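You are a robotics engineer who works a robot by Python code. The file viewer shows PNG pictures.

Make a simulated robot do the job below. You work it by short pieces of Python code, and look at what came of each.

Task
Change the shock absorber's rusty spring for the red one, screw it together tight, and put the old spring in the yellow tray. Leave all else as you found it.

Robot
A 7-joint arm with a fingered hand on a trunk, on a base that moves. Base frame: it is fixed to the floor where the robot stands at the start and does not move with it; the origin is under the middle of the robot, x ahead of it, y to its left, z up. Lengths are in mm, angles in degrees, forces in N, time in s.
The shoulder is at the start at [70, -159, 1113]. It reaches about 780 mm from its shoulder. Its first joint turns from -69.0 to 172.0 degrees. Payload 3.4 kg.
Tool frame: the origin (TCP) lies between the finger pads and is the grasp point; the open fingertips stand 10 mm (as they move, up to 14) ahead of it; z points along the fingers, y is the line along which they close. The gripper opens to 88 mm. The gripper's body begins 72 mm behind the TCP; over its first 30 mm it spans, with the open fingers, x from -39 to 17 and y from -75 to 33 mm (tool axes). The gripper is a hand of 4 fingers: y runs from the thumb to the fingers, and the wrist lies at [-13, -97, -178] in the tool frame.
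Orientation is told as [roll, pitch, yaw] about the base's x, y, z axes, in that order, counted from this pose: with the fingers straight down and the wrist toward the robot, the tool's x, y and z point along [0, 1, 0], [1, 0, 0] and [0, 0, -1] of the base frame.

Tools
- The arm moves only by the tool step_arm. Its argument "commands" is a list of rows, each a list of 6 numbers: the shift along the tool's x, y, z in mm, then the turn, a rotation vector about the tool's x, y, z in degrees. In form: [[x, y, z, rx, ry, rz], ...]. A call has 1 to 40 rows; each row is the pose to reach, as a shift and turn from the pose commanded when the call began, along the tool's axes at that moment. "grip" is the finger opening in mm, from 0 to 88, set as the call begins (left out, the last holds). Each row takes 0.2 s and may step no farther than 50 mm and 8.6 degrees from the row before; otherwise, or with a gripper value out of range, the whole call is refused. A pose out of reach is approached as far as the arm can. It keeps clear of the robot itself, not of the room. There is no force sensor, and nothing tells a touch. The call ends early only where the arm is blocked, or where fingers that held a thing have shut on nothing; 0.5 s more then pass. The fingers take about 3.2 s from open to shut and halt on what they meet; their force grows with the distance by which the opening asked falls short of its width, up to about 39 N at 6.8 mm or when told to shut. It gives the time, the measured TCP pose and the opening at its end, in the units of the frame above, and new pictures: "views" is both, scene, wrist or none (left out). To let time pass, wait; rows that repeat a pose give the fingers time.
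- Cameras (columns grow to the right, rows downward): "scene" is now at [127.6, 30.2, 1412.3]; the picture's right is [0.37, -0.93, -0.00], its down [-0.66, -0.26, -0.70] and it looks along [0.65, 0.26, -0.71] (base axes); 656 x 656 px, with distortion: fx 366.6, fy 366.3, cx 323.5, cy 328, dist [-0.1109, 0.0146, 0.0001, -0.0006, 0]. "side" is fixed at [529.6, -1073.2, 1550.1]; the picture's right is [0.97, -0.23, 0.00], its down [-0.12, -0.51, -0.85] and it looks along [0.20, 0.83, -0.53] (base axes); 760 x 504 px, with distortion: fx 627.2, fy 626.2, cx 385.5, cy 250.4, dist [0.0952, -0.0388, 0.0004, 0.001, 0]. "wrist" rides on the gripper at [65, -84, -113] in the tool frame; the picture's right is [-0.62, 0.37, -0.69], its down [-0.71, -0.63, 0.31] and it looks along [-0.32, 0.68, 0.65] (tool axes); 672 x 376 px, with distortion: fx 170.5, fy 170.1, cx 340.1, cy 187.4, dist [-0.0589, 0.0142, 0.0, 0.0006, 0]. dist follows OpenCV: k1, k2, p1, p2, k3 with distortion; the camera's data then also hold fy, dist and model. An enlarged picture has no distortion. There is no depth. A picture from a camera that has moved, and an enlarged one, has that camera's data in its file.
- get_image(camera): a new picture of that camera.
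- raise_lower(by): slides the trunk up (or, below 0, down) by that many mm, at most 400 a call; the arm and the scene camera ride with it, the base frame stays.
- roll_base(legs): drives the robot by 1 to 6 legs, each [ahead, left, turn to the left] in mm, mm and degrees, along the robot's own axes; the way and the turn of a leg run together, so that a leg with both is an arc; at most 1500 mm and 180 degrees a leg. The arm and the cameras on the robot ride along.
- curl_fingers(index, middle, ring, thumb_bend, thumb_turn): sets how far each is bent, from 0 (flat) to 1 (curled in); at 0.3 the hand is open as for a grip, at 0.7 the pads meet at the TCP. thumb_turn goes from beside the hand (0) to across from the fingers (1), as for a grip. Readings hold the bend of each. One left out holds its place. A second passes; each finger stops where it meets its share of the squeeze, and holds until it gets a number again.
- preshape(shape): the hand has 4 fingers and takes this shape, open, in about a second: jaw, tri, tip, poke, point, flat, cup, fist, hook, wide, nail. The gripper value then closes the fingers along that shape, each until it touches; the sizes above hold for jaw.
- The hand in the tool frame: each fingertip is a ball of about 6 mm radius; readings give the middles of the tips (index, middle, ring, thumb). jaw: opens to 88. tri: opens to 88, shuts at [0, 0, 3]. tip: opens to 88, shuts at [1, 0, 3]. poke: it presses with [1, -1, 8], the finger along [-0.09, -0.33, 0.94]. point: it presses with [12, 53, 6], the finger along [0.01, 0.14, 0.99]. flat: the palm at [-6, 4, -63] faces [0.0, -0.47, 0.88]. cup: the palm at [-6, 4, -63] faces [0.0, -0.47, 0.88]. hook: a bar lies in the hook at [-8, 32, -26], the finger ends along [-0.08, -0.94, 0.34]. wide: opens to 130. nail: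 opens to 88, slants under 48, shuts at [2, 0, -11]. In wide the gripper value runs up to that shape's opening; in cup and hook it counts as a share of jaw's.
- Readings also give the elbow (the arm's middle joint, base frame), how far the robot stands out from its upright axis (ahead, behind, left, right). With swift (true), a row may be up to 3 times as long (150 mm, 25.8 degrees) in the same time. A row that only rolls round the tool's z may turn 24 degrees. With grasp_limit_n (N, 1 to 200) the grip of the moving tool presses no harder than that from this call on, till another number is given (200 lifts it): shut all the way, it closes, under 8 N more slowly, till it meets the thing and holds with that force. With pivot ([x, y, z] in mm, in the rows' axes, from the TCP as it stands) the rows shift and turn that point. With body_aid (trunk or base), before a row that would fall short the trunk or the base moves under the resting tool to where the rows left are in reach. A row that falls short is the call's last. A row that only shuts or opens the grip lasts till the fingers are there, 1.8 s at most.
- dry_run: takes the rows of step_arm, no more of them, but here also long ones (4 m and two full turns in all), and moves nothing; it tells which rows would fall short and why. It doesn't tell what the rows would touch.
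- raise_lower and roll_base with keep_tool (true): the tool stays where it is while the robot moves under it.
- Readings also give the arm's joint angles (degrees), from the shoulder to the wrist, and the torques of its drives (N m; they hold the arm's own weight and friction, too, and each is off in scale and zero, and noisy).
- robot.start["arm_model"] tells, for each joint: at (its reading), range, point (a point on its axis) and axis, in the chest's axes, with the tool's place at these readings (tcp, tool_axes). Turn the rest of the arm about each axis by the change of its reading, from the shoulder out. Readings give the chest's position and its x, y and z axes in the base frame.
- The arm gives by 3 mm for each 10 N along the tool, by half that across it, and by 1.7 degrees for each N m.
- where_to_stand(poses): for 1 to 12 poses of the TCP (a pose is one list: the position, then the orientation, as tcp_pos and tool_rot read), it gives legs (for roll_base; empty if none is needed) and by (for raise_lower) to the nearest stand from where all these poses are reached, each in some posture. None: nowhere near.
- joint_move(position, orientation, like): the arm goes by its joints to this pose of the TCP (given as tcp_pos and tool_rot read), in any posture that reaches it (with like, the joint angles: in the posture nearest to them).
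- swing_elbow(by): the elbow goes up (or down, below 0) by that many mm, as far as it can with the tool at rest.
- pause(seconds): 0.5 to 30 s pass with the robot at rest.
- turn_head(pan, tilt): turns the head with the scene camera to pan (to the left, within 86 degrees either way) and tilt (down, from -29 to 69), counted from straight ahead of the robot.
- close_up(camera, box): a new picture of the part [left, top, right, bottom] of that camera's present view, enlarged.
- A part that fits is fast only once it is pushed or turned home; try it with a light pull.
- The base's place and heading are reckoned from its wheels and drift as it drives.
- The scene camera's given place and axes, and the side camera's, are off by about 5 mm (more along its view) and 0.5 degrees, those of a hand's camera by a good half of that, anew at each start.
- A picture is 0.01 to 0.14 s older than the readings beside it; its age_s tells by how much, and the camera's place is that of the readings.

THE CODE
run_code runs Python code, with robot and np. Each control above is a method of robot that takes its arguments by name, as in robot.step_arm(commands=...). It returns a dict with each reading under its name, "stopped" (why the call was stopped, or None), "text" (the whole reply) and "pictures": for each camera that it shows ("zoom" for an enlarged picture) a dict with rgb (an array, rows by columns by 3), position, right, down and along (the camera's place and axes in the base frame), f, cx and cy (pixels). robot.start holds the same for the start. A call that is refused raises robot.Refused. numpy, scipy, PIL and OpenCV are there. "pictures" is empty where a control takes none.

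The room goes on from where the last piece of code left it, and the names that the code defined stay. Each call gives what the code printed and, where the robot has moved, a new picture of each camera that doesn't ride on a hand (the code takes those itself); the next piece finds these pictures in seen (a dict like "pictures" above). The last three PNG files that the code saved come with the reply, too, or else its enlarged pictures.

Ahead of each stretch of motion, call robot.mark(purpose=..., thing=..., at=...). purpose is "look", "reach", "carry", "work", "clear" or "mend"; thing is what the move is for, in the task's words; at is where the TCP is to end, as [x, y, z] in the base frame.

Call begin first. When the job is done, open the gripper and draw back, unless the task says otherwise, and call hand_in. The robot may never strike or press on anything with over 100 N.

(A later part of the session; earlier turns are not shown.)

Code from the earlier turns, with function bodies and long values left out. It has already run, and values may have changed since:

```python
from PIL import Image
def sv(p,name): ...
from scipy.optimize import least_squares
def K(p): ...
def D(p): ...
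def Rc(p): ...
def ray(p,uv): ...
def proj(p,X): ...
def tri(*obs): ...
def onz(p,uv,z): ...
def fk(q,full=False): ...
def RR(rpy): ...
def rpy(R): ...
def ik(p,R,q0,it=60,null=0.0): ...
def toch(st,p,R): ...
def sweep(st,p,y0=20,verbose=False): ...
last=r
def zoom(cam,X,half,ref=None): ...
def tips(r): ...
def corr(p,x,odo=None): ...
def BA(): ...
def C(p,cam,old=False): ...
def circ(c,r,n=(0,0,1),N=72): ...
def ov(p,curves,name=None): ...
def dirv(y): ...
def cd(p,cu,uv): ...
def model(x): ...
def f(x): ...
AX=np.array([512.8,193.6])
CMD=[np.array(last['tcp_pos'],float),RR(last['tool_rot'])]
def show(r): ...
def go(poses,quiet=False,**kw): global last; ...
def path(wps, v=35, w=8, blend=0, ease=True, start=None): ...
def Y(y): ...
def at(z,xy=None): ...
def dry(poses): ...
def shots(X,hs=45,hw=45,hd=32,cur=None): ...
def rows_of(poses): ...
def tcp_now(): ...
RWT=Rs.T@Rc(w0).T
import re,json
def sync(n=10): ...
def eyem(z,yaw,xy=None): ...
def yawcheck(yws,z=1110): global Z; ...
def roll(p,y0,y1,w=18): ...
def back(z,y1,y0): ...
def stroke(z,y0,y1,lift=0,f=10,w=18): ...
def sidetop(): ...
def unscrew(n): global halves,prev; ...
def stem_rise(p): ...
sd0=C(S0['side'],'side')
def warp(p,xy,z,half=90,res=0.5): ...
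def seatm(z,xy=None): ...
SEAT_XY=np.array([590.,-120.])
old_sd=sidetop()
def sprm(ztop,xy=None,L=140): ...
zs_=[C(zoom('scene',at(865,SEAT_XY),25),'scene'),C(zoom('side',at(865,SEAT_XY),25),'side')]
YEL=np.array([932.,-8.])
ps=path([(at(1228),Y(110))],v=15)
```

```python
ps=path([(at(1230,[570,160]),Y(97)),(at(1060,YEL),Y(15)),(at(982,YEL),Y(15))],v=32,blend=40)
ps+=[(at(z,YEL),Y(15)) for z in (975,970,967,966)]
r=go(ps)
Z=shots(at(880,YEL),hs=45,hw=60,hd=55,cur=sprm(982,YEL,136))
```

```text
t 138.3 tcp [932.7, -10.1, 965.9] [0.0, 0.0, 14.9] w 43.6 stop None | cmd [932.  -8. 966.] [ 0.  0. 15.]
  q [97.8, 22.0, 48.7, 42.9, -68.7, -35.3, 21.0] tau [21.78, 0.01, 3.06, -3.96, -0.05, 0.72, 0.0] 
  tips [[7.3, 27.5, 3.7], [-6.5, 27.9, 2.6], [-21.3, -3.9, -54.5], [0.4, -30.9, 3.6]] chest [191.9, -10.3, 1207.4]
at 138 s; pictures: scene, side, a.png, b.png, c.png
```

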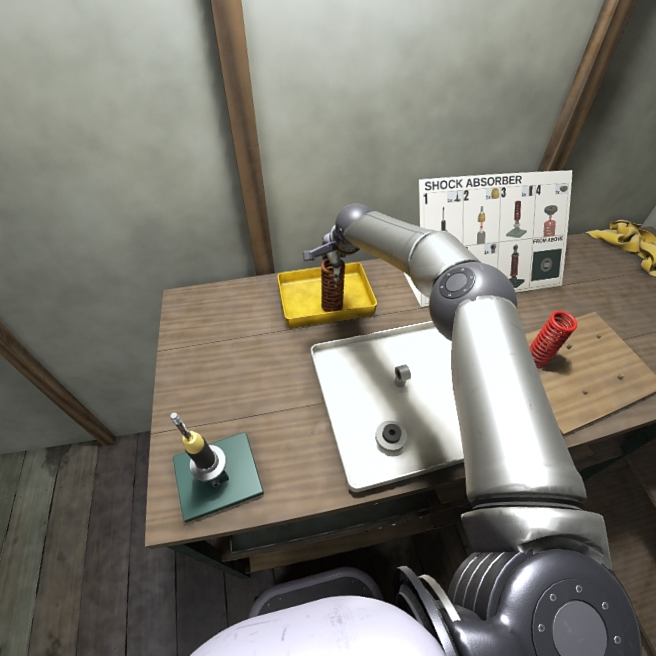

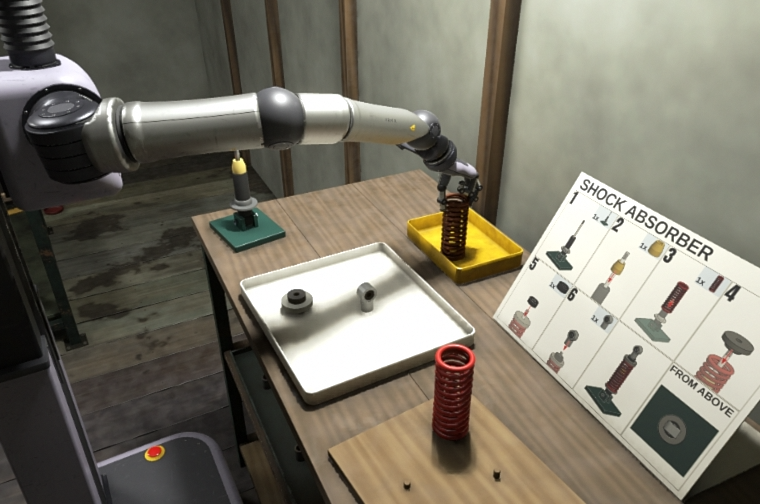

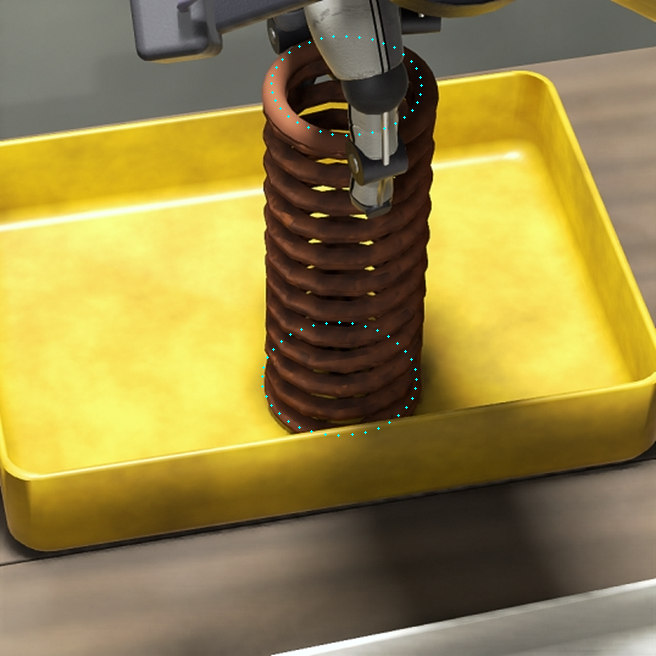

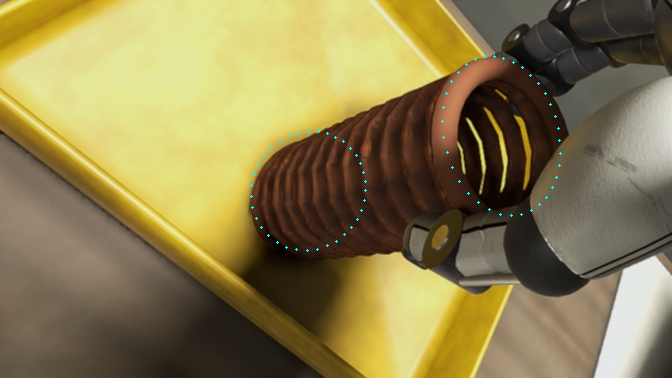

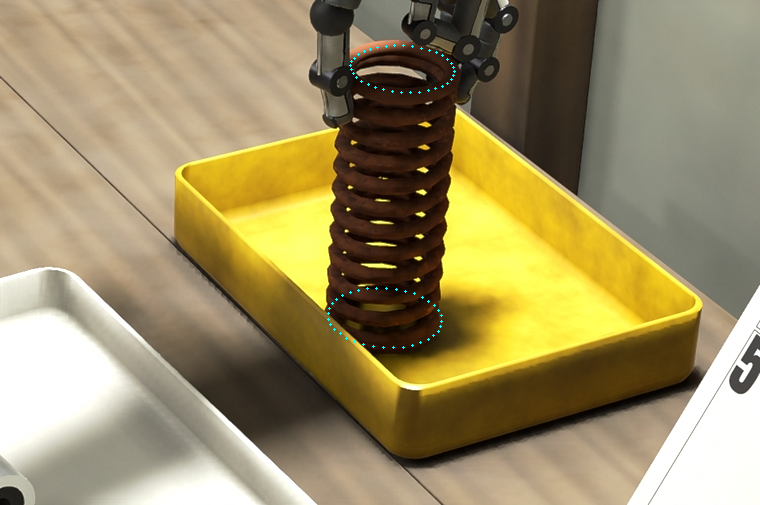

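```python
r=go([(at(963.5,YEL),Y(15))])
sc=C(robot.get_image(camera='scene')['pictures']['scene'],'scene')
for a,b in [((582,172),(419,179)),((493,317),(423,305)),((680,499),(562,285))]: print('sheet',tri((sd0,a),(sc,b)))
RED=np.array([772,-466.5])
ov(C(zoom('scene',at(920,RED),45),'scene'),sprm(989,RED,136),'a.png');ov(C(zoom('side',at(920,RED),60),'side'),sprm(989,RED,136),'b.png')
ov(C(zoom('side',at(880,YEL),55),'side'),sprm(982,YEL,136),'c.png');
ps=path([(at(1035,YEL),Y(15)),(at(1045,[830,-200]),Y(25)),(at(1040,RED),Y(40)),(at(974,RED),Y(40))],v=38,blend=30);dry(ps)
```

```text
t 138.7 tcp [932.4, -10.0, 965.4] [0.0, -0.1, 14.9] w 43.6 stop None | cmd [932.   -8.  963.5] [ 0.  0. 15.]
  q [97.6, 21.9, 48.7, 42.7, -68.7, -35.2, 20.9] tau [18.86, -0.26, 2.49, -3.12, -0.03, 0.49, 0.06] 
  tips [[7.3, 27.5, 3.7], [-6.5, 27.9, 2.6], [-21.3, -3.9, -54.5], [-0.5, -30.4, 2.3]] chest [190.6, -9.3, 1206.2]
sheet (array([1079.03, -198.09, 1106.53]), [0.3, 0.3])
sheet (array([ 932.53, -234.12,  851.23]), [1.3, 1.3])
sheet (array([1022.73, -639.06,  849.12]), [0.2, 0.2])
every row is in reach
fingertips at the last pose, as now bent (base frame): [[787.0, -445.0, 971.0], [797.0, -455.0, 972.0], [781.0, -486.0, 1030.0], [748.0, -488.0, 972.0]]
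at 139 s; pictures: scene, side, a.png, b.png, c.png
```

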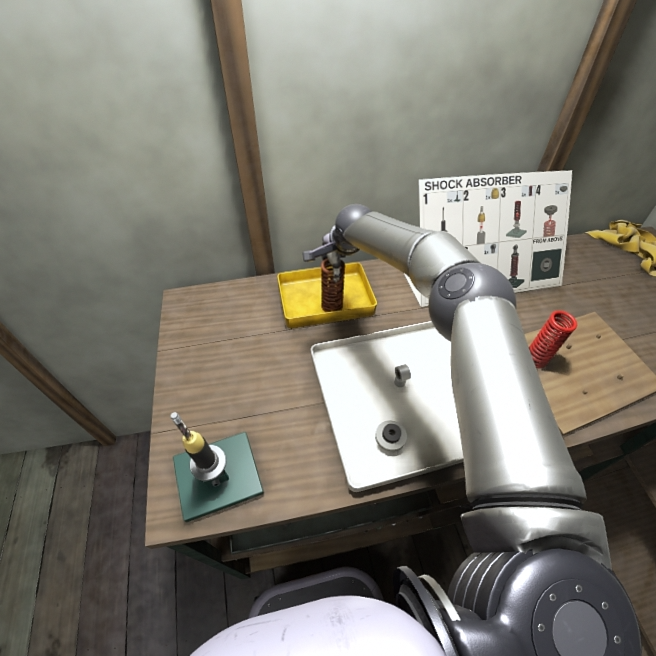

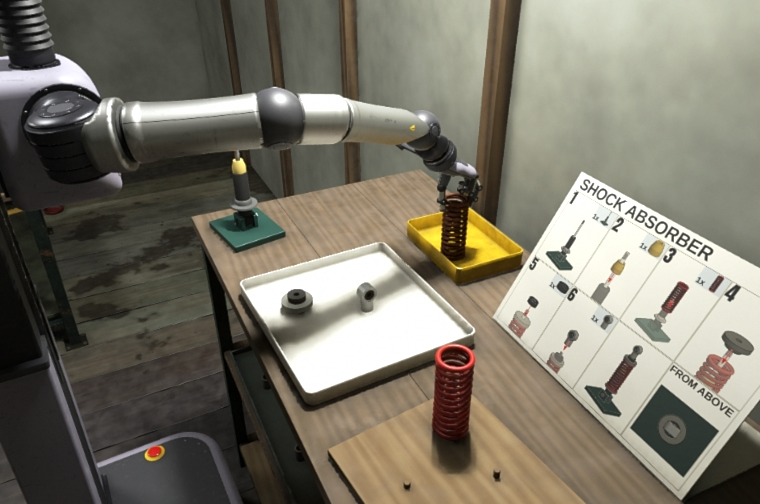

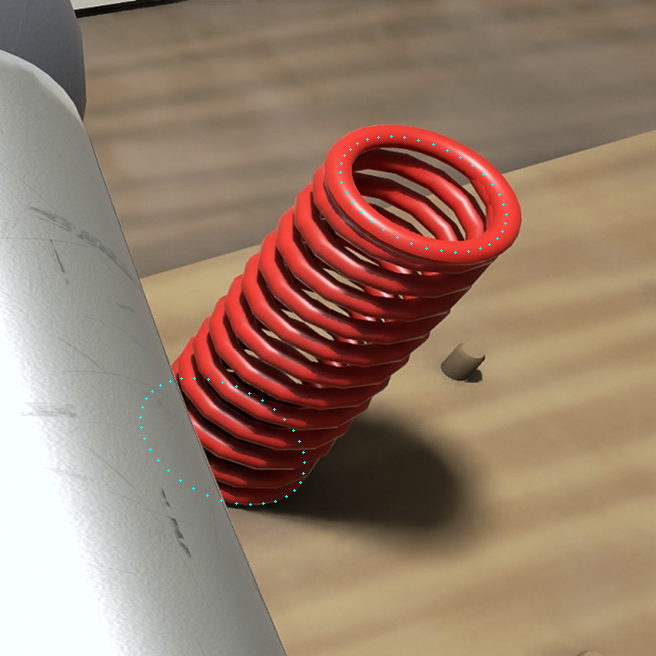

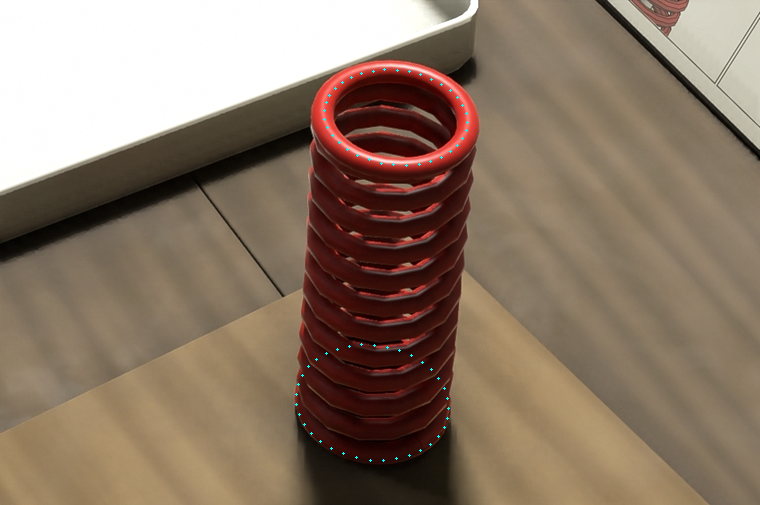

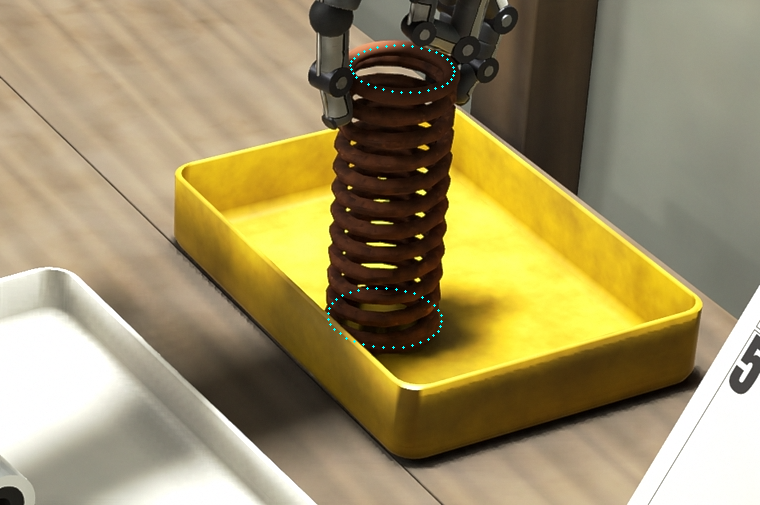

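```python
robot.mark(purpose='clear',thing="rusty spring",at=list(at(1035,YEL)))
r=go([(at(965,YEL),Y(15))]*4,grip=78)
robot.mark(purpose='reach',thing="red spring",at=list(at(974,RED)))
RC=RED+[0,1.5]
ps=path([(at(1040,YEL),Y(15)),(at(1045,[830,-200]),Y(25)),(at(1045,RC),Y(40)),(at(974,RC),Y(40))],v=36,blend=28)
r=go(ps)
Z=shots(at(975,RED),hs=45,hw=58,hd=60,cur=[tips(last)]+sprm(989,RED,136))
```

```text
t 140.7 tcp [931.8, -9.2, 965.2] [-0.1, 0.0, 14.9] w 78.7 stop None | cmd [932.  -8. 965.] [ 0.  0. 15.]
  q [97.6, 21.8, 48.7, 42.6, -68.6, -35.3, 20.9] tau [20.2, 0.04, 2.43, -3.03, -0.01, 0.29, 0.05] 
  tips [[7.2, 45.5, 4.9], [-7.1, 44.9, 3.2], [-20.7, -6.2, -47.1], [0.0, -46.3, 2.6]] chest [190.8, -9.3, 1206.1]
t 145.3 tcp [769.2, -466.0, 974.3] [0.0, -0.1, 39.7] w 77.5 stop None | cmd [ 772. -465.  974.] [ 0.  0. 40.]
  q [101.4, 73.6, 48.5, 32.8, -24.2, -67.2, -81.9] tau [9.19, -2.34, 2.69, -2.46, 0.38, -0.07, -0.03] 
  tips [[7.2, 45.5, 4.9], [-7.1, 44.9, 3.2], [-20.7, -6.2, -47.1], [0.0, -45.2, 1.7]] chest [191.4, -12.1, 1206.4]
at 145 s; pictures: scene, side, a.png, b.png, c.png
```

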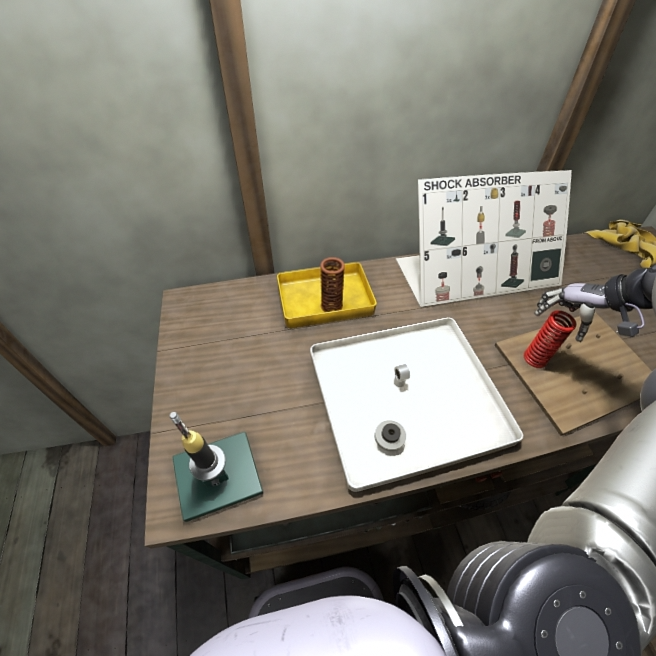

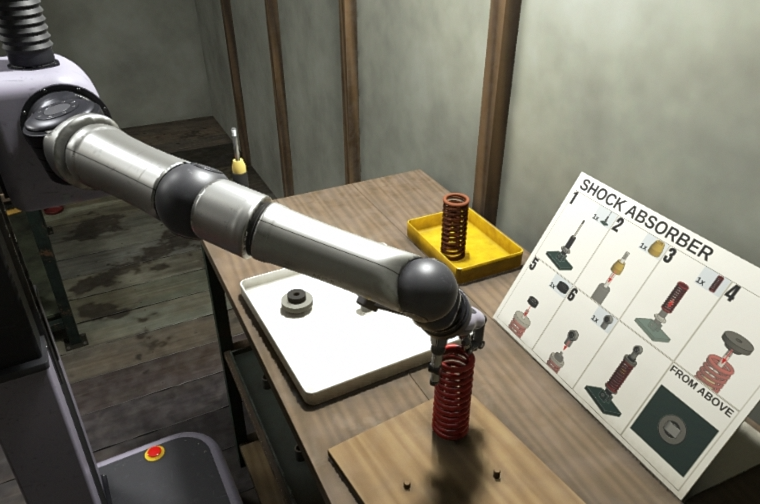

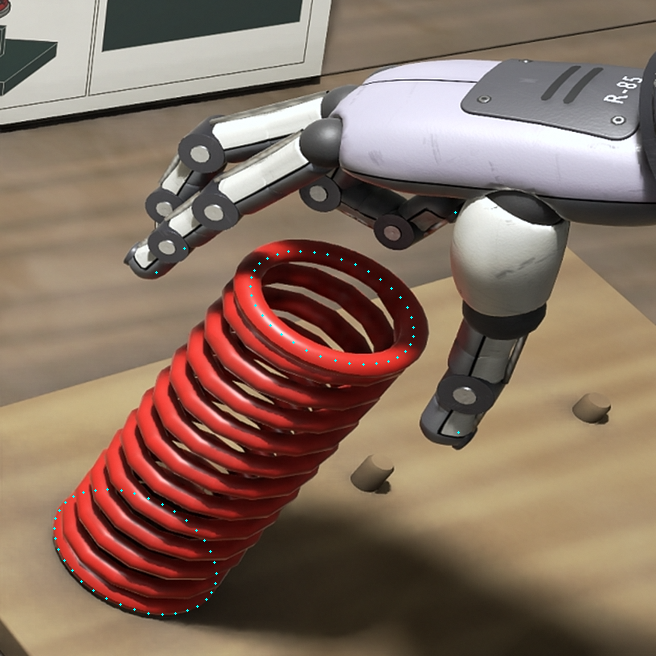

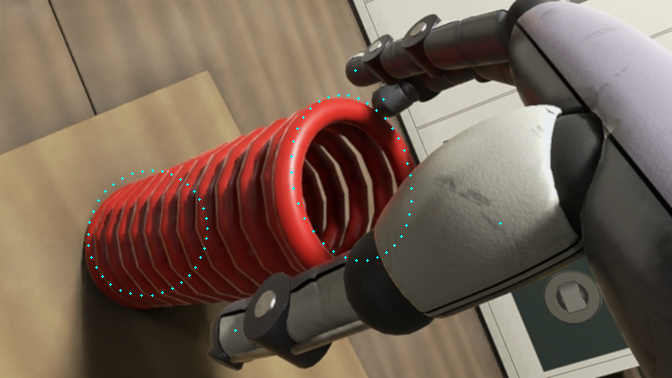

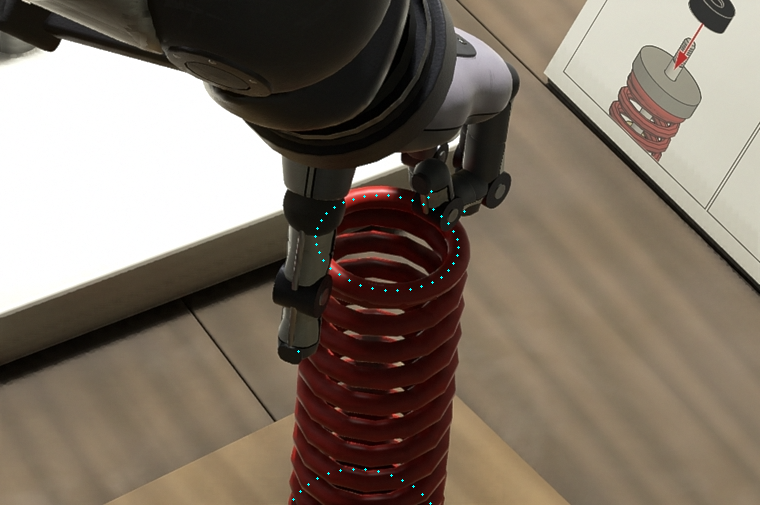

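```python
def wtool(p):
    # wrist picture (already corrected) expressed in the tool frame
    raw=dict(p);raw['position']=np.array([65.,-84,-113]);raw['right'],raw['down'],raw['along']=RWT.T
    return C(raw,'wrist')
wt=wtool(Z[1])
print(proj(wt,np.array(last['fingertips'])))
def tor_d(p,c,n,uv,Rm=22.7,rw=3.5):
    o,d=ray(p,uv);P=circ(c,Rm,n,360)-o
    return np.min(np.linalg.norm(P-np.outer(P@d,d),axis=1))-rw
pts=[(346,98),(385,115),(408,150),(272,190),(290,128),(285,250),(303,185),(338,122),(370,135),(318,243)]
s=least_squares(lambda c:[tor_d(wt,c,(0,0,1),uv) for uv in pts],[0,0,-11]);print(s.x,s.fun)
for z in (-12,-11,-10,-9):
    s2=least_squares(lambda c:[tor_d(wt,[c[0],c[1],z],(0,0,1),uv) for uv in pts],[0,0]);print(z,s2.x,s2.cost)
ov(wt,[circ(s.x,22.7),circ(s.x+[0,0,129],26.2)],'a.png');
print('thumb',tri((Z[0],(447,423)),(Z[2],(299,341))),tips(last)[3])
```

```text
[[358.65  67.77]
 [386.71  96.74]
 [505.72 218.86]
 [241.8  327.45]]
[ -2.85  -6.21 -12.91] [ 0.06  0.32 -0.66 -0.1  -0.5   0.4   0.34 -0.46 -0.11 -0.18]
-12 [-3.18 -5.48] 0.717135935078141
-11 [-3.53 -4.67] 0.8909091218326168
-10 [-3.89 -3.86] 1.1976117233388957
-9 [-4.26 -3.06] 1.6326471635057807
thumb (array([ 735.95, -491.77,  974.  ]), [0.6, 0.6]) [ 734.43 -494.87  972.52]
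at 145 s; pictures: a.png
```

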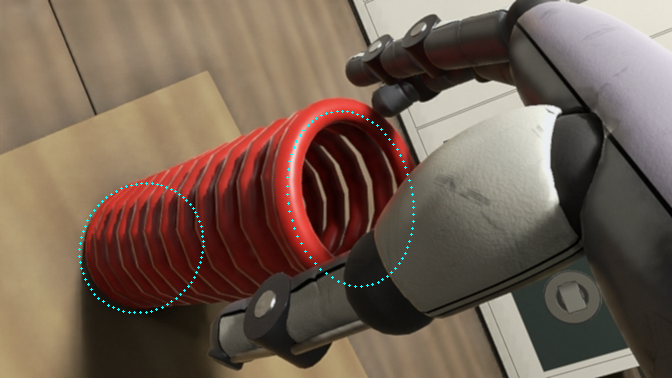

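```python
RC=RC+[0.8,-4.1]
r=go([(at(973,RC),Y(40))]*5,grip=0,grasp_limit_n=15)
Z=shots(at(960,RED),hs=45,hw=58,hd=60,cur=sprm(989,RED,136))
if 41<r['width']<48 and abs(r['fingertips'][3][0])<3:
    robot.mark(purpose='carry',thing="red spring (onto the shock absorber)",at=list(at(1037)))
    ps=path([(at(1060,RC),Y(40)),(at(1232,[560,70]),Y(100)),(at(1228),Y(110))],v=32,blend=40)
    ps=[(at(978,RC),Y(40))]+ps
    r=go(ps)
    Z=shots(at(1110),hs=70,hw=70,hd=70,cur=sprm(1242,None,136))
```

```text
t 146.8 tcp [772.6, -470.1, 974.6] [0.0, 0.0, 39.8] w 51.2 stop None | cmd [ 772.8 -469.1  973. ] [ 0.  0. 40.]
  q [97.4, 71.3, 49.4, 27.7, -20.8, -69.3, -83.9] tau [9.47, -1.28, 2.11, -3.0, 0.22, -0.01, 0.02] 
  tips [[7.4, 31.5, 3.5], [-8.1, 30.3, 4.4], [-20.7, -6.2, -47.1], [0.6, -33.3, 2.9]] chest [191.7, -11.9, 1206.4]
at 147 s; pictures: scene, side, a.png, b.png, c.png
```

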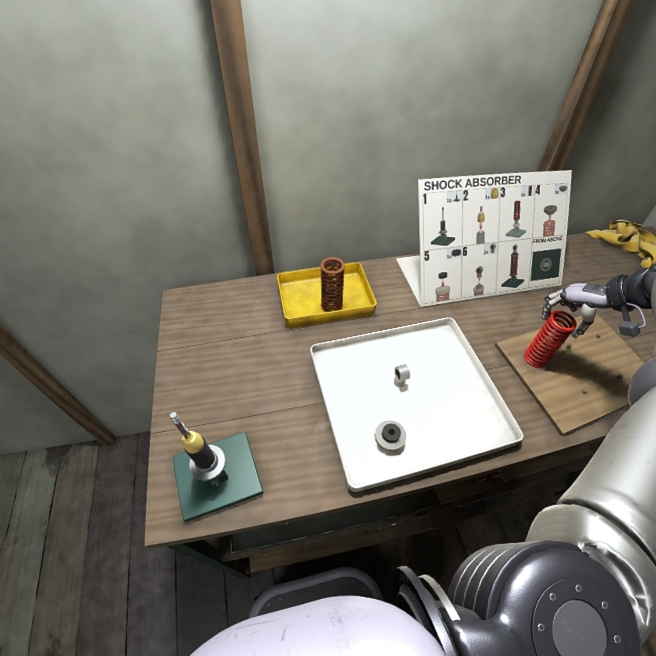

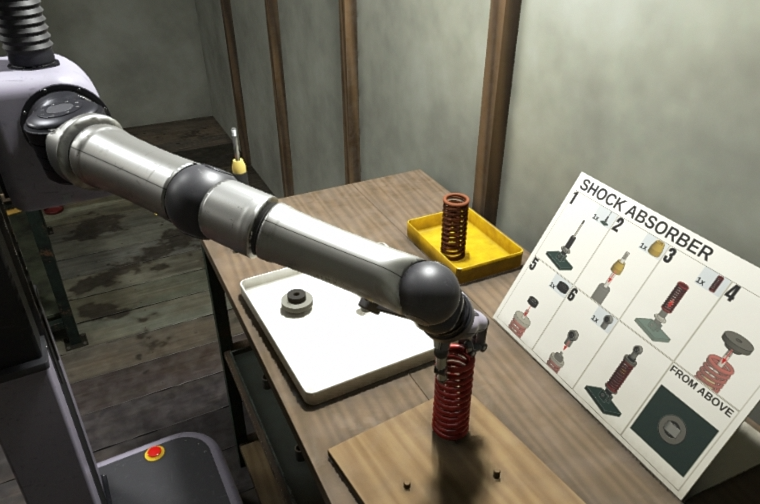

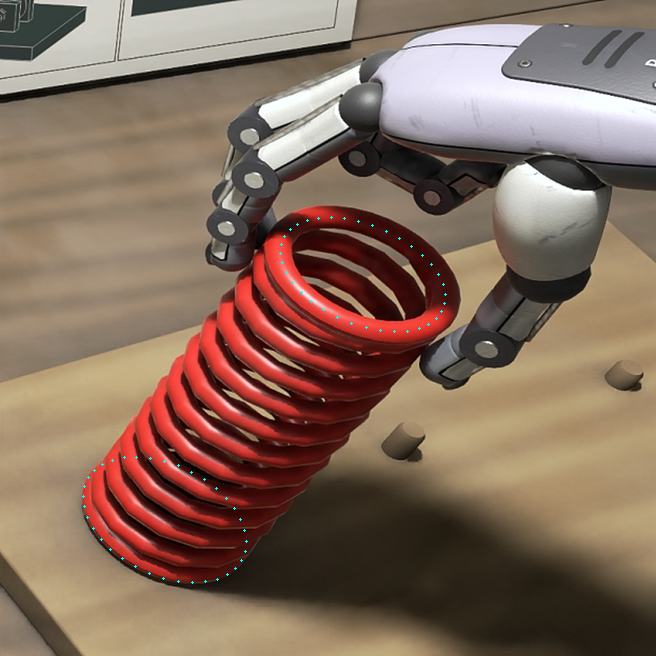

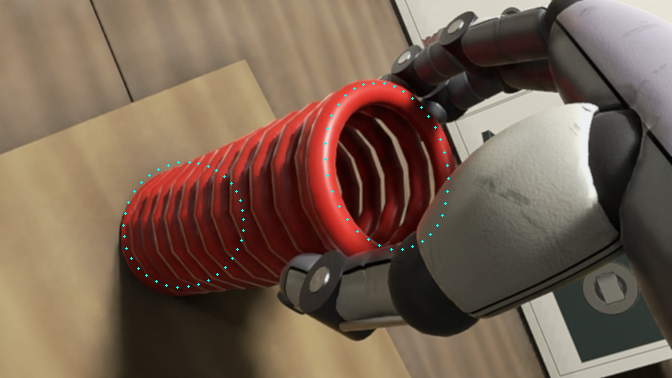

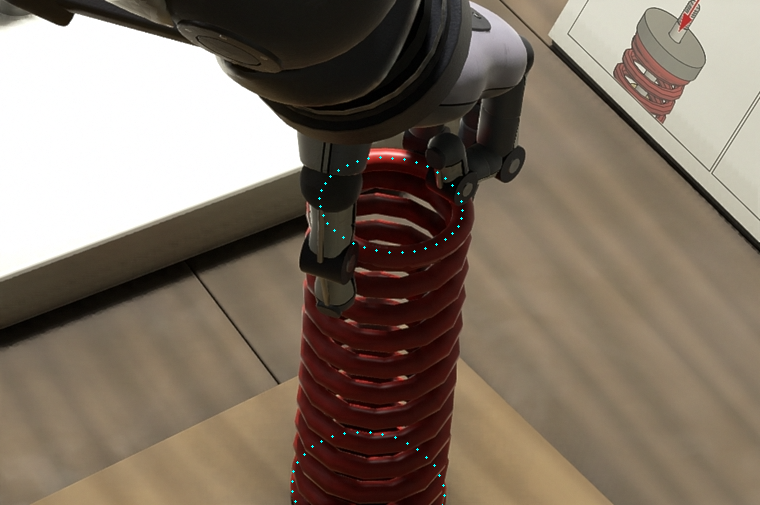

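```python
def gap_now():
    t=robot.dry_run(commands=[[0,0,0,0,0,0]])['text']
    g=np.array(json.loads(re.search(r'base frame\): (\[\[.*\]\])',t).group(1)));g=(g-CMD[0])@CMD[1]
    print(g.round(1).tolist());return (g[0,1]+g[1,1])/2-g[3,1]
g=gap_now();print(g)
if g>60.5:
    r=go([(at(973,RC),Y(40))],grip=0,grasp_limit_n=15);g=gap_now()
if g<61:
    robot.mark(purpose='carry',thing="red spring (onto the shock absorber)",at=list(at(1037)))
    ps=path([(at(1060,RC),Y(40)),(at(1232,[560,70]),Y(100)),(at(1228),Y(110))],v=32,blend=40)
    ps=[(at(978,RC),Y(40))]+ps
    r=go(ps)
    Z=shots(at(1110),hs=70,hw=70,hd=70,cur=sprm(1242,None,136))
```

```text
[[6.8, 29.4, 3.0], [-8.2, 28.6, 3.0], [-20.6, -7.9, -48.0], [0.5, -34.6, 2.0]]
63.630704321851
t 147.6 tcp [772.4, -470.3, 974.4] [0.0, 0.0, 39.8] w 44.8 stop None | cmd [ 772.8 -469.1  973. ] [ 0.  0. 40.]
  q [97.4, 71.3, 49.4, 27.7, -20.8, -69.3, -83.9] tau [9.97, -0.88, 2.29, -2.98, 0.34, 0.09, 0.01] 
  tips [[7.2, 28.2, 3.9], [-7.2, 29.2, 2.8], [-20.3, -5.7, -50.9], [0.3, -30.4, 2.8]] chest [191.6, -12.0, 1206.4]
[[8.0, 27.9, 2.0], [-6.9, 27.1, 2.0], [-20.6, -7.9, -52.0], [0.1, -31.0, 2.0]]
t 154.7 tcp [511.9, 193.9, 1229.0] [0.4, 0.0, 110.2] w 44.0 stop None | cmd [ 512.8  193.6 1228. ] [  0.   0. 110.]
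  q [134.2, 24.9, 76.1, 99.8, -32.3, -57.1, -30.0] tau [13.8, 1.51, 4.86, -5.21, 0.43, 0.63, 0.02] 
  tips [[7.2, 28.2, 3.9], [-7.2, 29.2, 2.8], [-20.1, -3.5, -54.6], [0.3, -30.4, 2.8]] chest [190.5, -8.7, 1206.9]
at 155 s; pictures: scene, side, a.png, b.png, c.png
```

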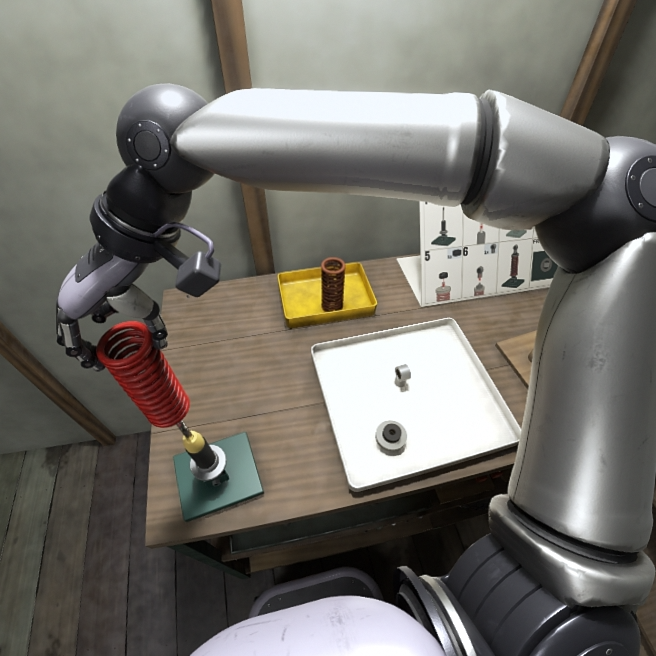

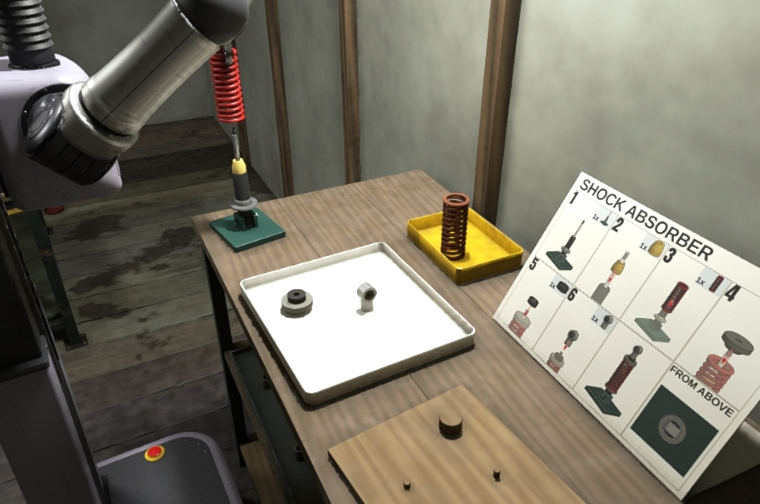

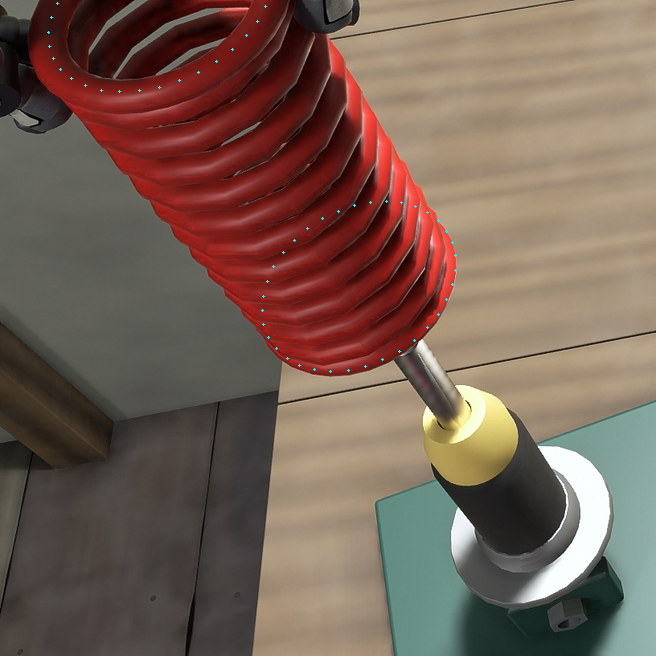

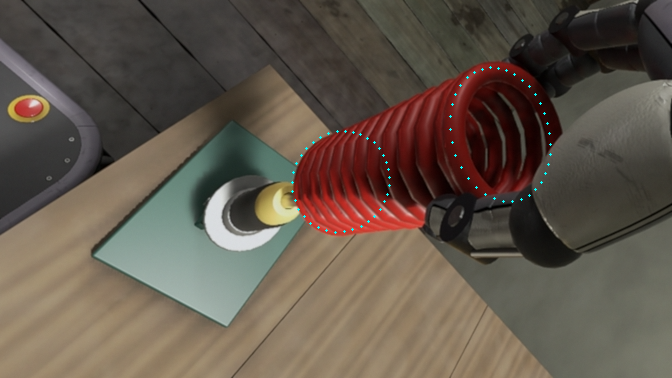

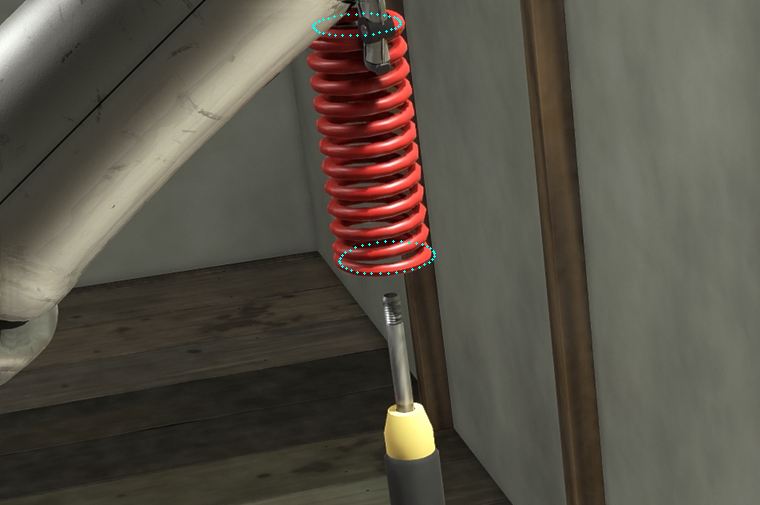

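```python
A2=AX+[1.0,0]
r=go(path([(at(1200,A2),Y(110)),(at(1056,A2),Y(110))],v=16))
Z=shots(at(930),hs=35,hw=35,hd=30,cur=sprm(1070,None,136)[1:]+[circ(at(915),30,N=36)])
```

```text
t 157.9 tcp [514.5, 193.9, 1056.0] [0.4, 0.0, 110.2] w 44.0 stop None | cmd [ 513.8  193.6 1056. ] [  0.   0. 110.]
  q [122.8, 23.0, 61.1, 113.3, -46.0, -32.3, -31.0] tau [14.91, 0.83, 5.1, -3.18, 0.27, 0.69, 0.06] 
  tips [[7.2, 28.2, 3.9], [-7.2, 29.2, 2.8], [-20.1, -3.5, -54.6], [0.3, -30.4, 2.8]] chest [190.6, -8.5, 1206.7]
at 158 s; pictures: scene, side, a.png, b.png, c.png
```

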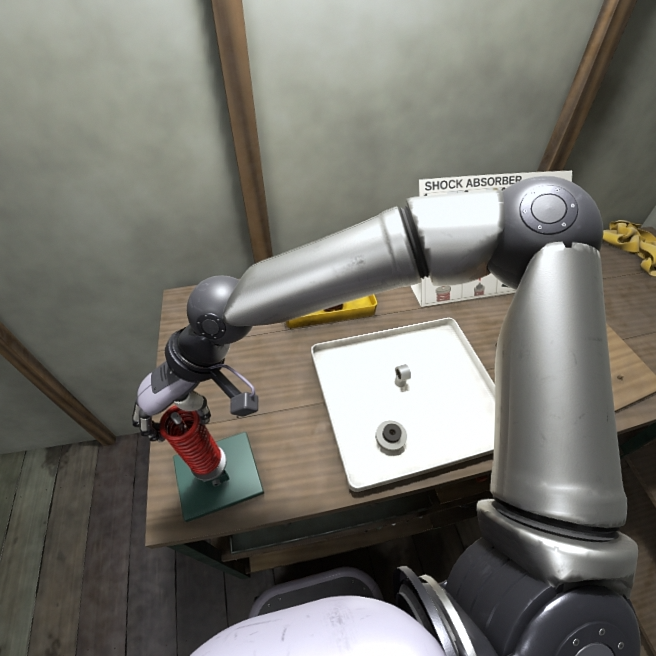

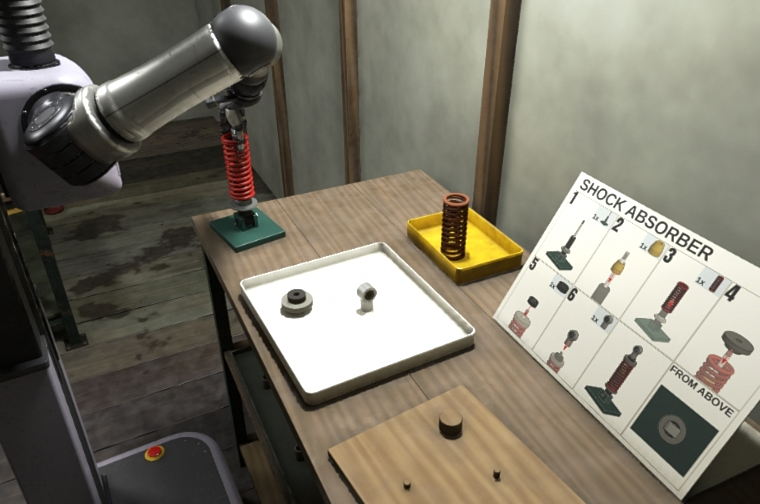

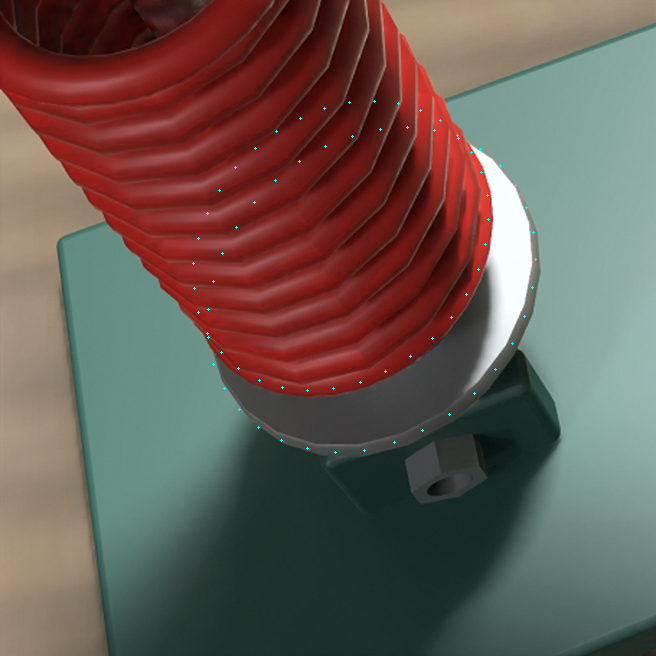

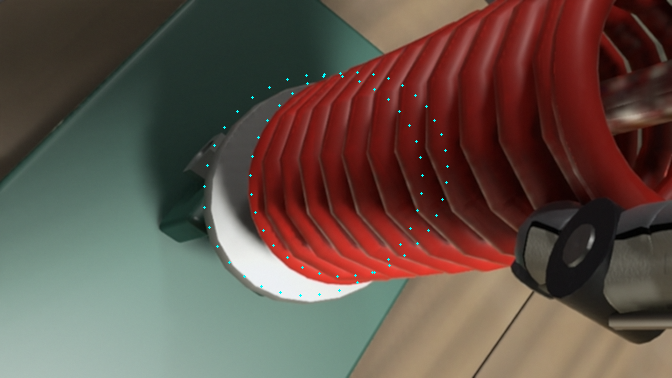

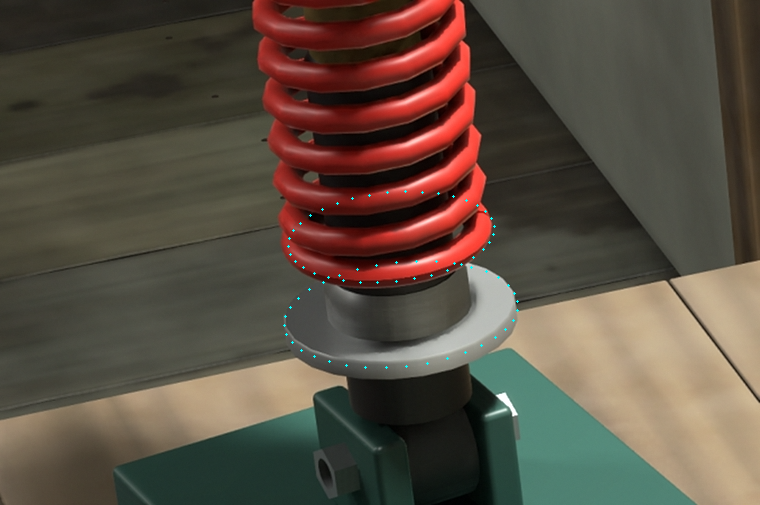

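```python
r=go([(at(z,A2),Y(110)) for z in (1052,1047,1042,1038,1035.5,1034)])
Z=shots(at(985),hs=55,hw=55,hd=48,cur=sprm(1051,None,136)+[circ(at(915),30,N=36)])
```

```text
t 159.4 tcp [513.1, 192.2, 1038.1] [0.3, 0.0, 110.0] w 44.0 stop None | cmd [ 513.8  193.6 1034. ] [  0.   0. 110.]
  q [121.4, 22.0, 59.0, 113.7, -47.5, -29.4, -31.2] tau [12.53, 0.13, 3.56, -2.28, 0.09, 0.06, -0.04] 
  tips [[7.2, 28.2, 3.9], [-7.2, 29.2, 2.8], [-20.1, -3.5, -54.6], [0.3, -30.4, 2.8]] chest [190.1, -8.7, 1206.9]
at 159 s; pictures: scene, side, a.png, b.png, c.png
```

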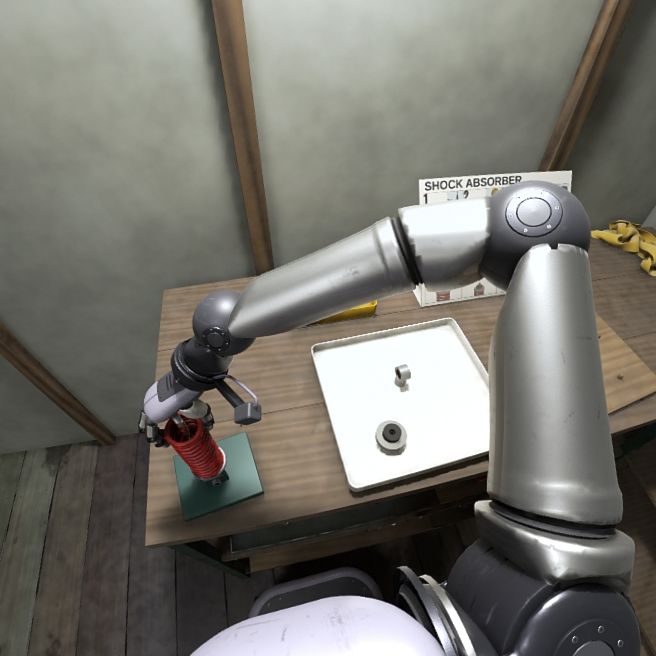

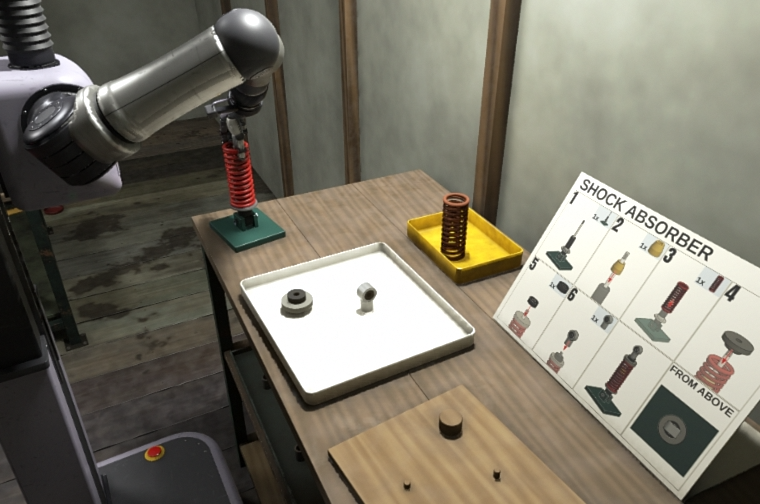

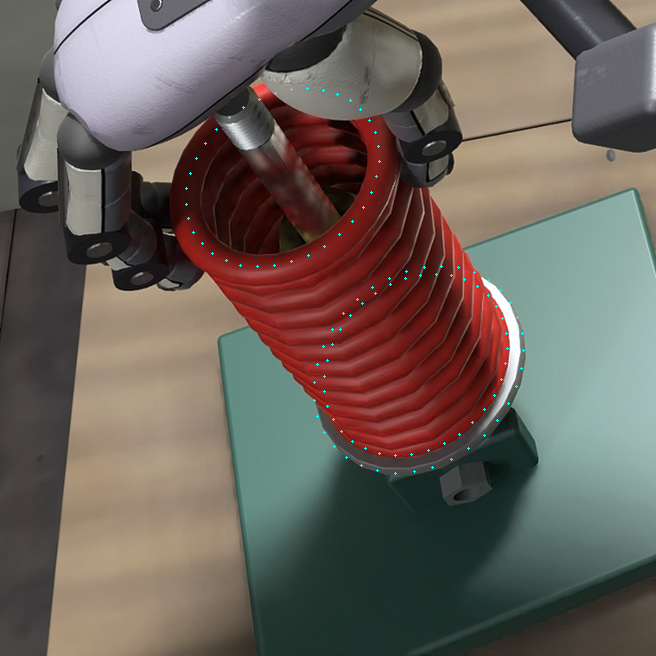

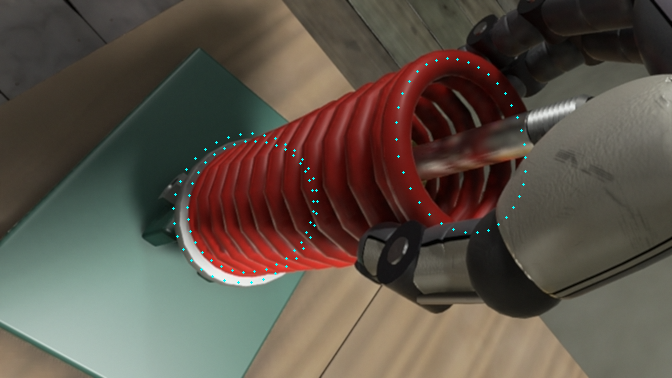

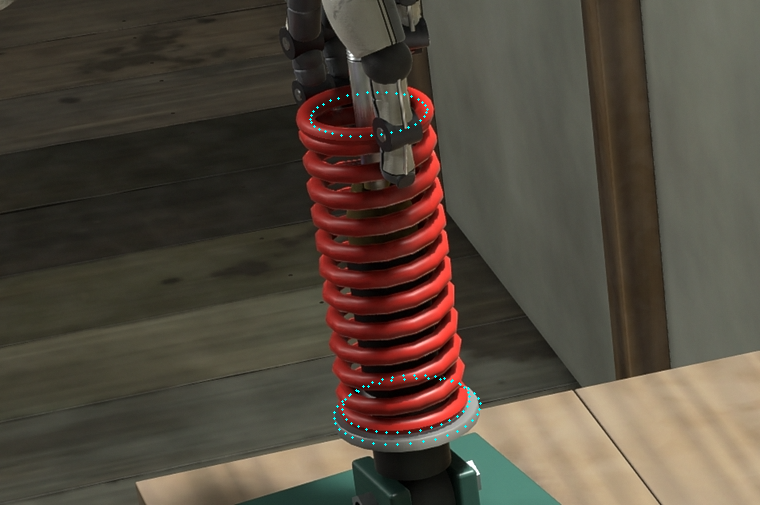

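```python
robot.mark(purpose='clear',thing="red spring",at=list(at(1128)))
r=go([(at(1036,A2),Y(110))]*4,grip=76)
robot.mark(purpose='reach',thing="spring seat with rubber ring",at=list(at(861,SEAT_XY)))
ps=path([(at(1130,A2),Y(110)),(at(1130,[540,100]),Y(110)),(at(940,SEAT_XY),Y(110)),(at(860.5,SEAT_XY),Y(110))],v=36,blend=28)
r=go(ps)
Z=shots(at(860,SEAT_XY),hs=40,hw=55,cur=[tips(last)]+seatm(860,SEAT_XY))
new_sd=sidetop()
Image.fromarray(np.hstack([ov(p,sprm(1051))[200:505,230:530] for p in (old_sd,new_sd)])).resize((1200,610)).save('a.png')
```

```text
t 160.6 tcp [513.5, 192.6, 1036.6] [0.4, -0.1, 110.1] w 76.6 stop None | cmd [ 513.8  193.6 1036. ] [  0.   0. 110.]
  q [121.3, 22.1, 58.9, 113.6, -47.5, -29.5, -31.4] tau [13.73, 0.62, 4.1, -2.05, 0.13, 0.34, 0.02] 
  tips [[7.9, 43.6, 2.5], [-7.9, 44.2, 2.5], [-21.9, -6.2, -47.9], [0.0, -44.7, 2.0]] chest [190.1, -8.9, 1206.7]
t 165.3 tcp [588.9, -120.3, 860.2] [0.3, -0.2, 110.1] w 76.6 stop None | cmd [ 590.  -120.   860.5] [  0.   0. 110.]
  q [105.2, 73.4, 39.4, 108.6, -50.6, -44.5, -90.9] tau [8.81, -1.98, 3.89, 0.53, 0.31, 0.02, 0.07] 
  tips [[7.9, 43.6, 2.5], [-7.9, 44.2, 2.5], [-21.3, -6.0, -45.3], [0.0, -44.7, 2.0]] chest [190.3, -11.2, 1208.7]
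at 165 s; pictures: scene, side, b.png, c.png, a.png
```

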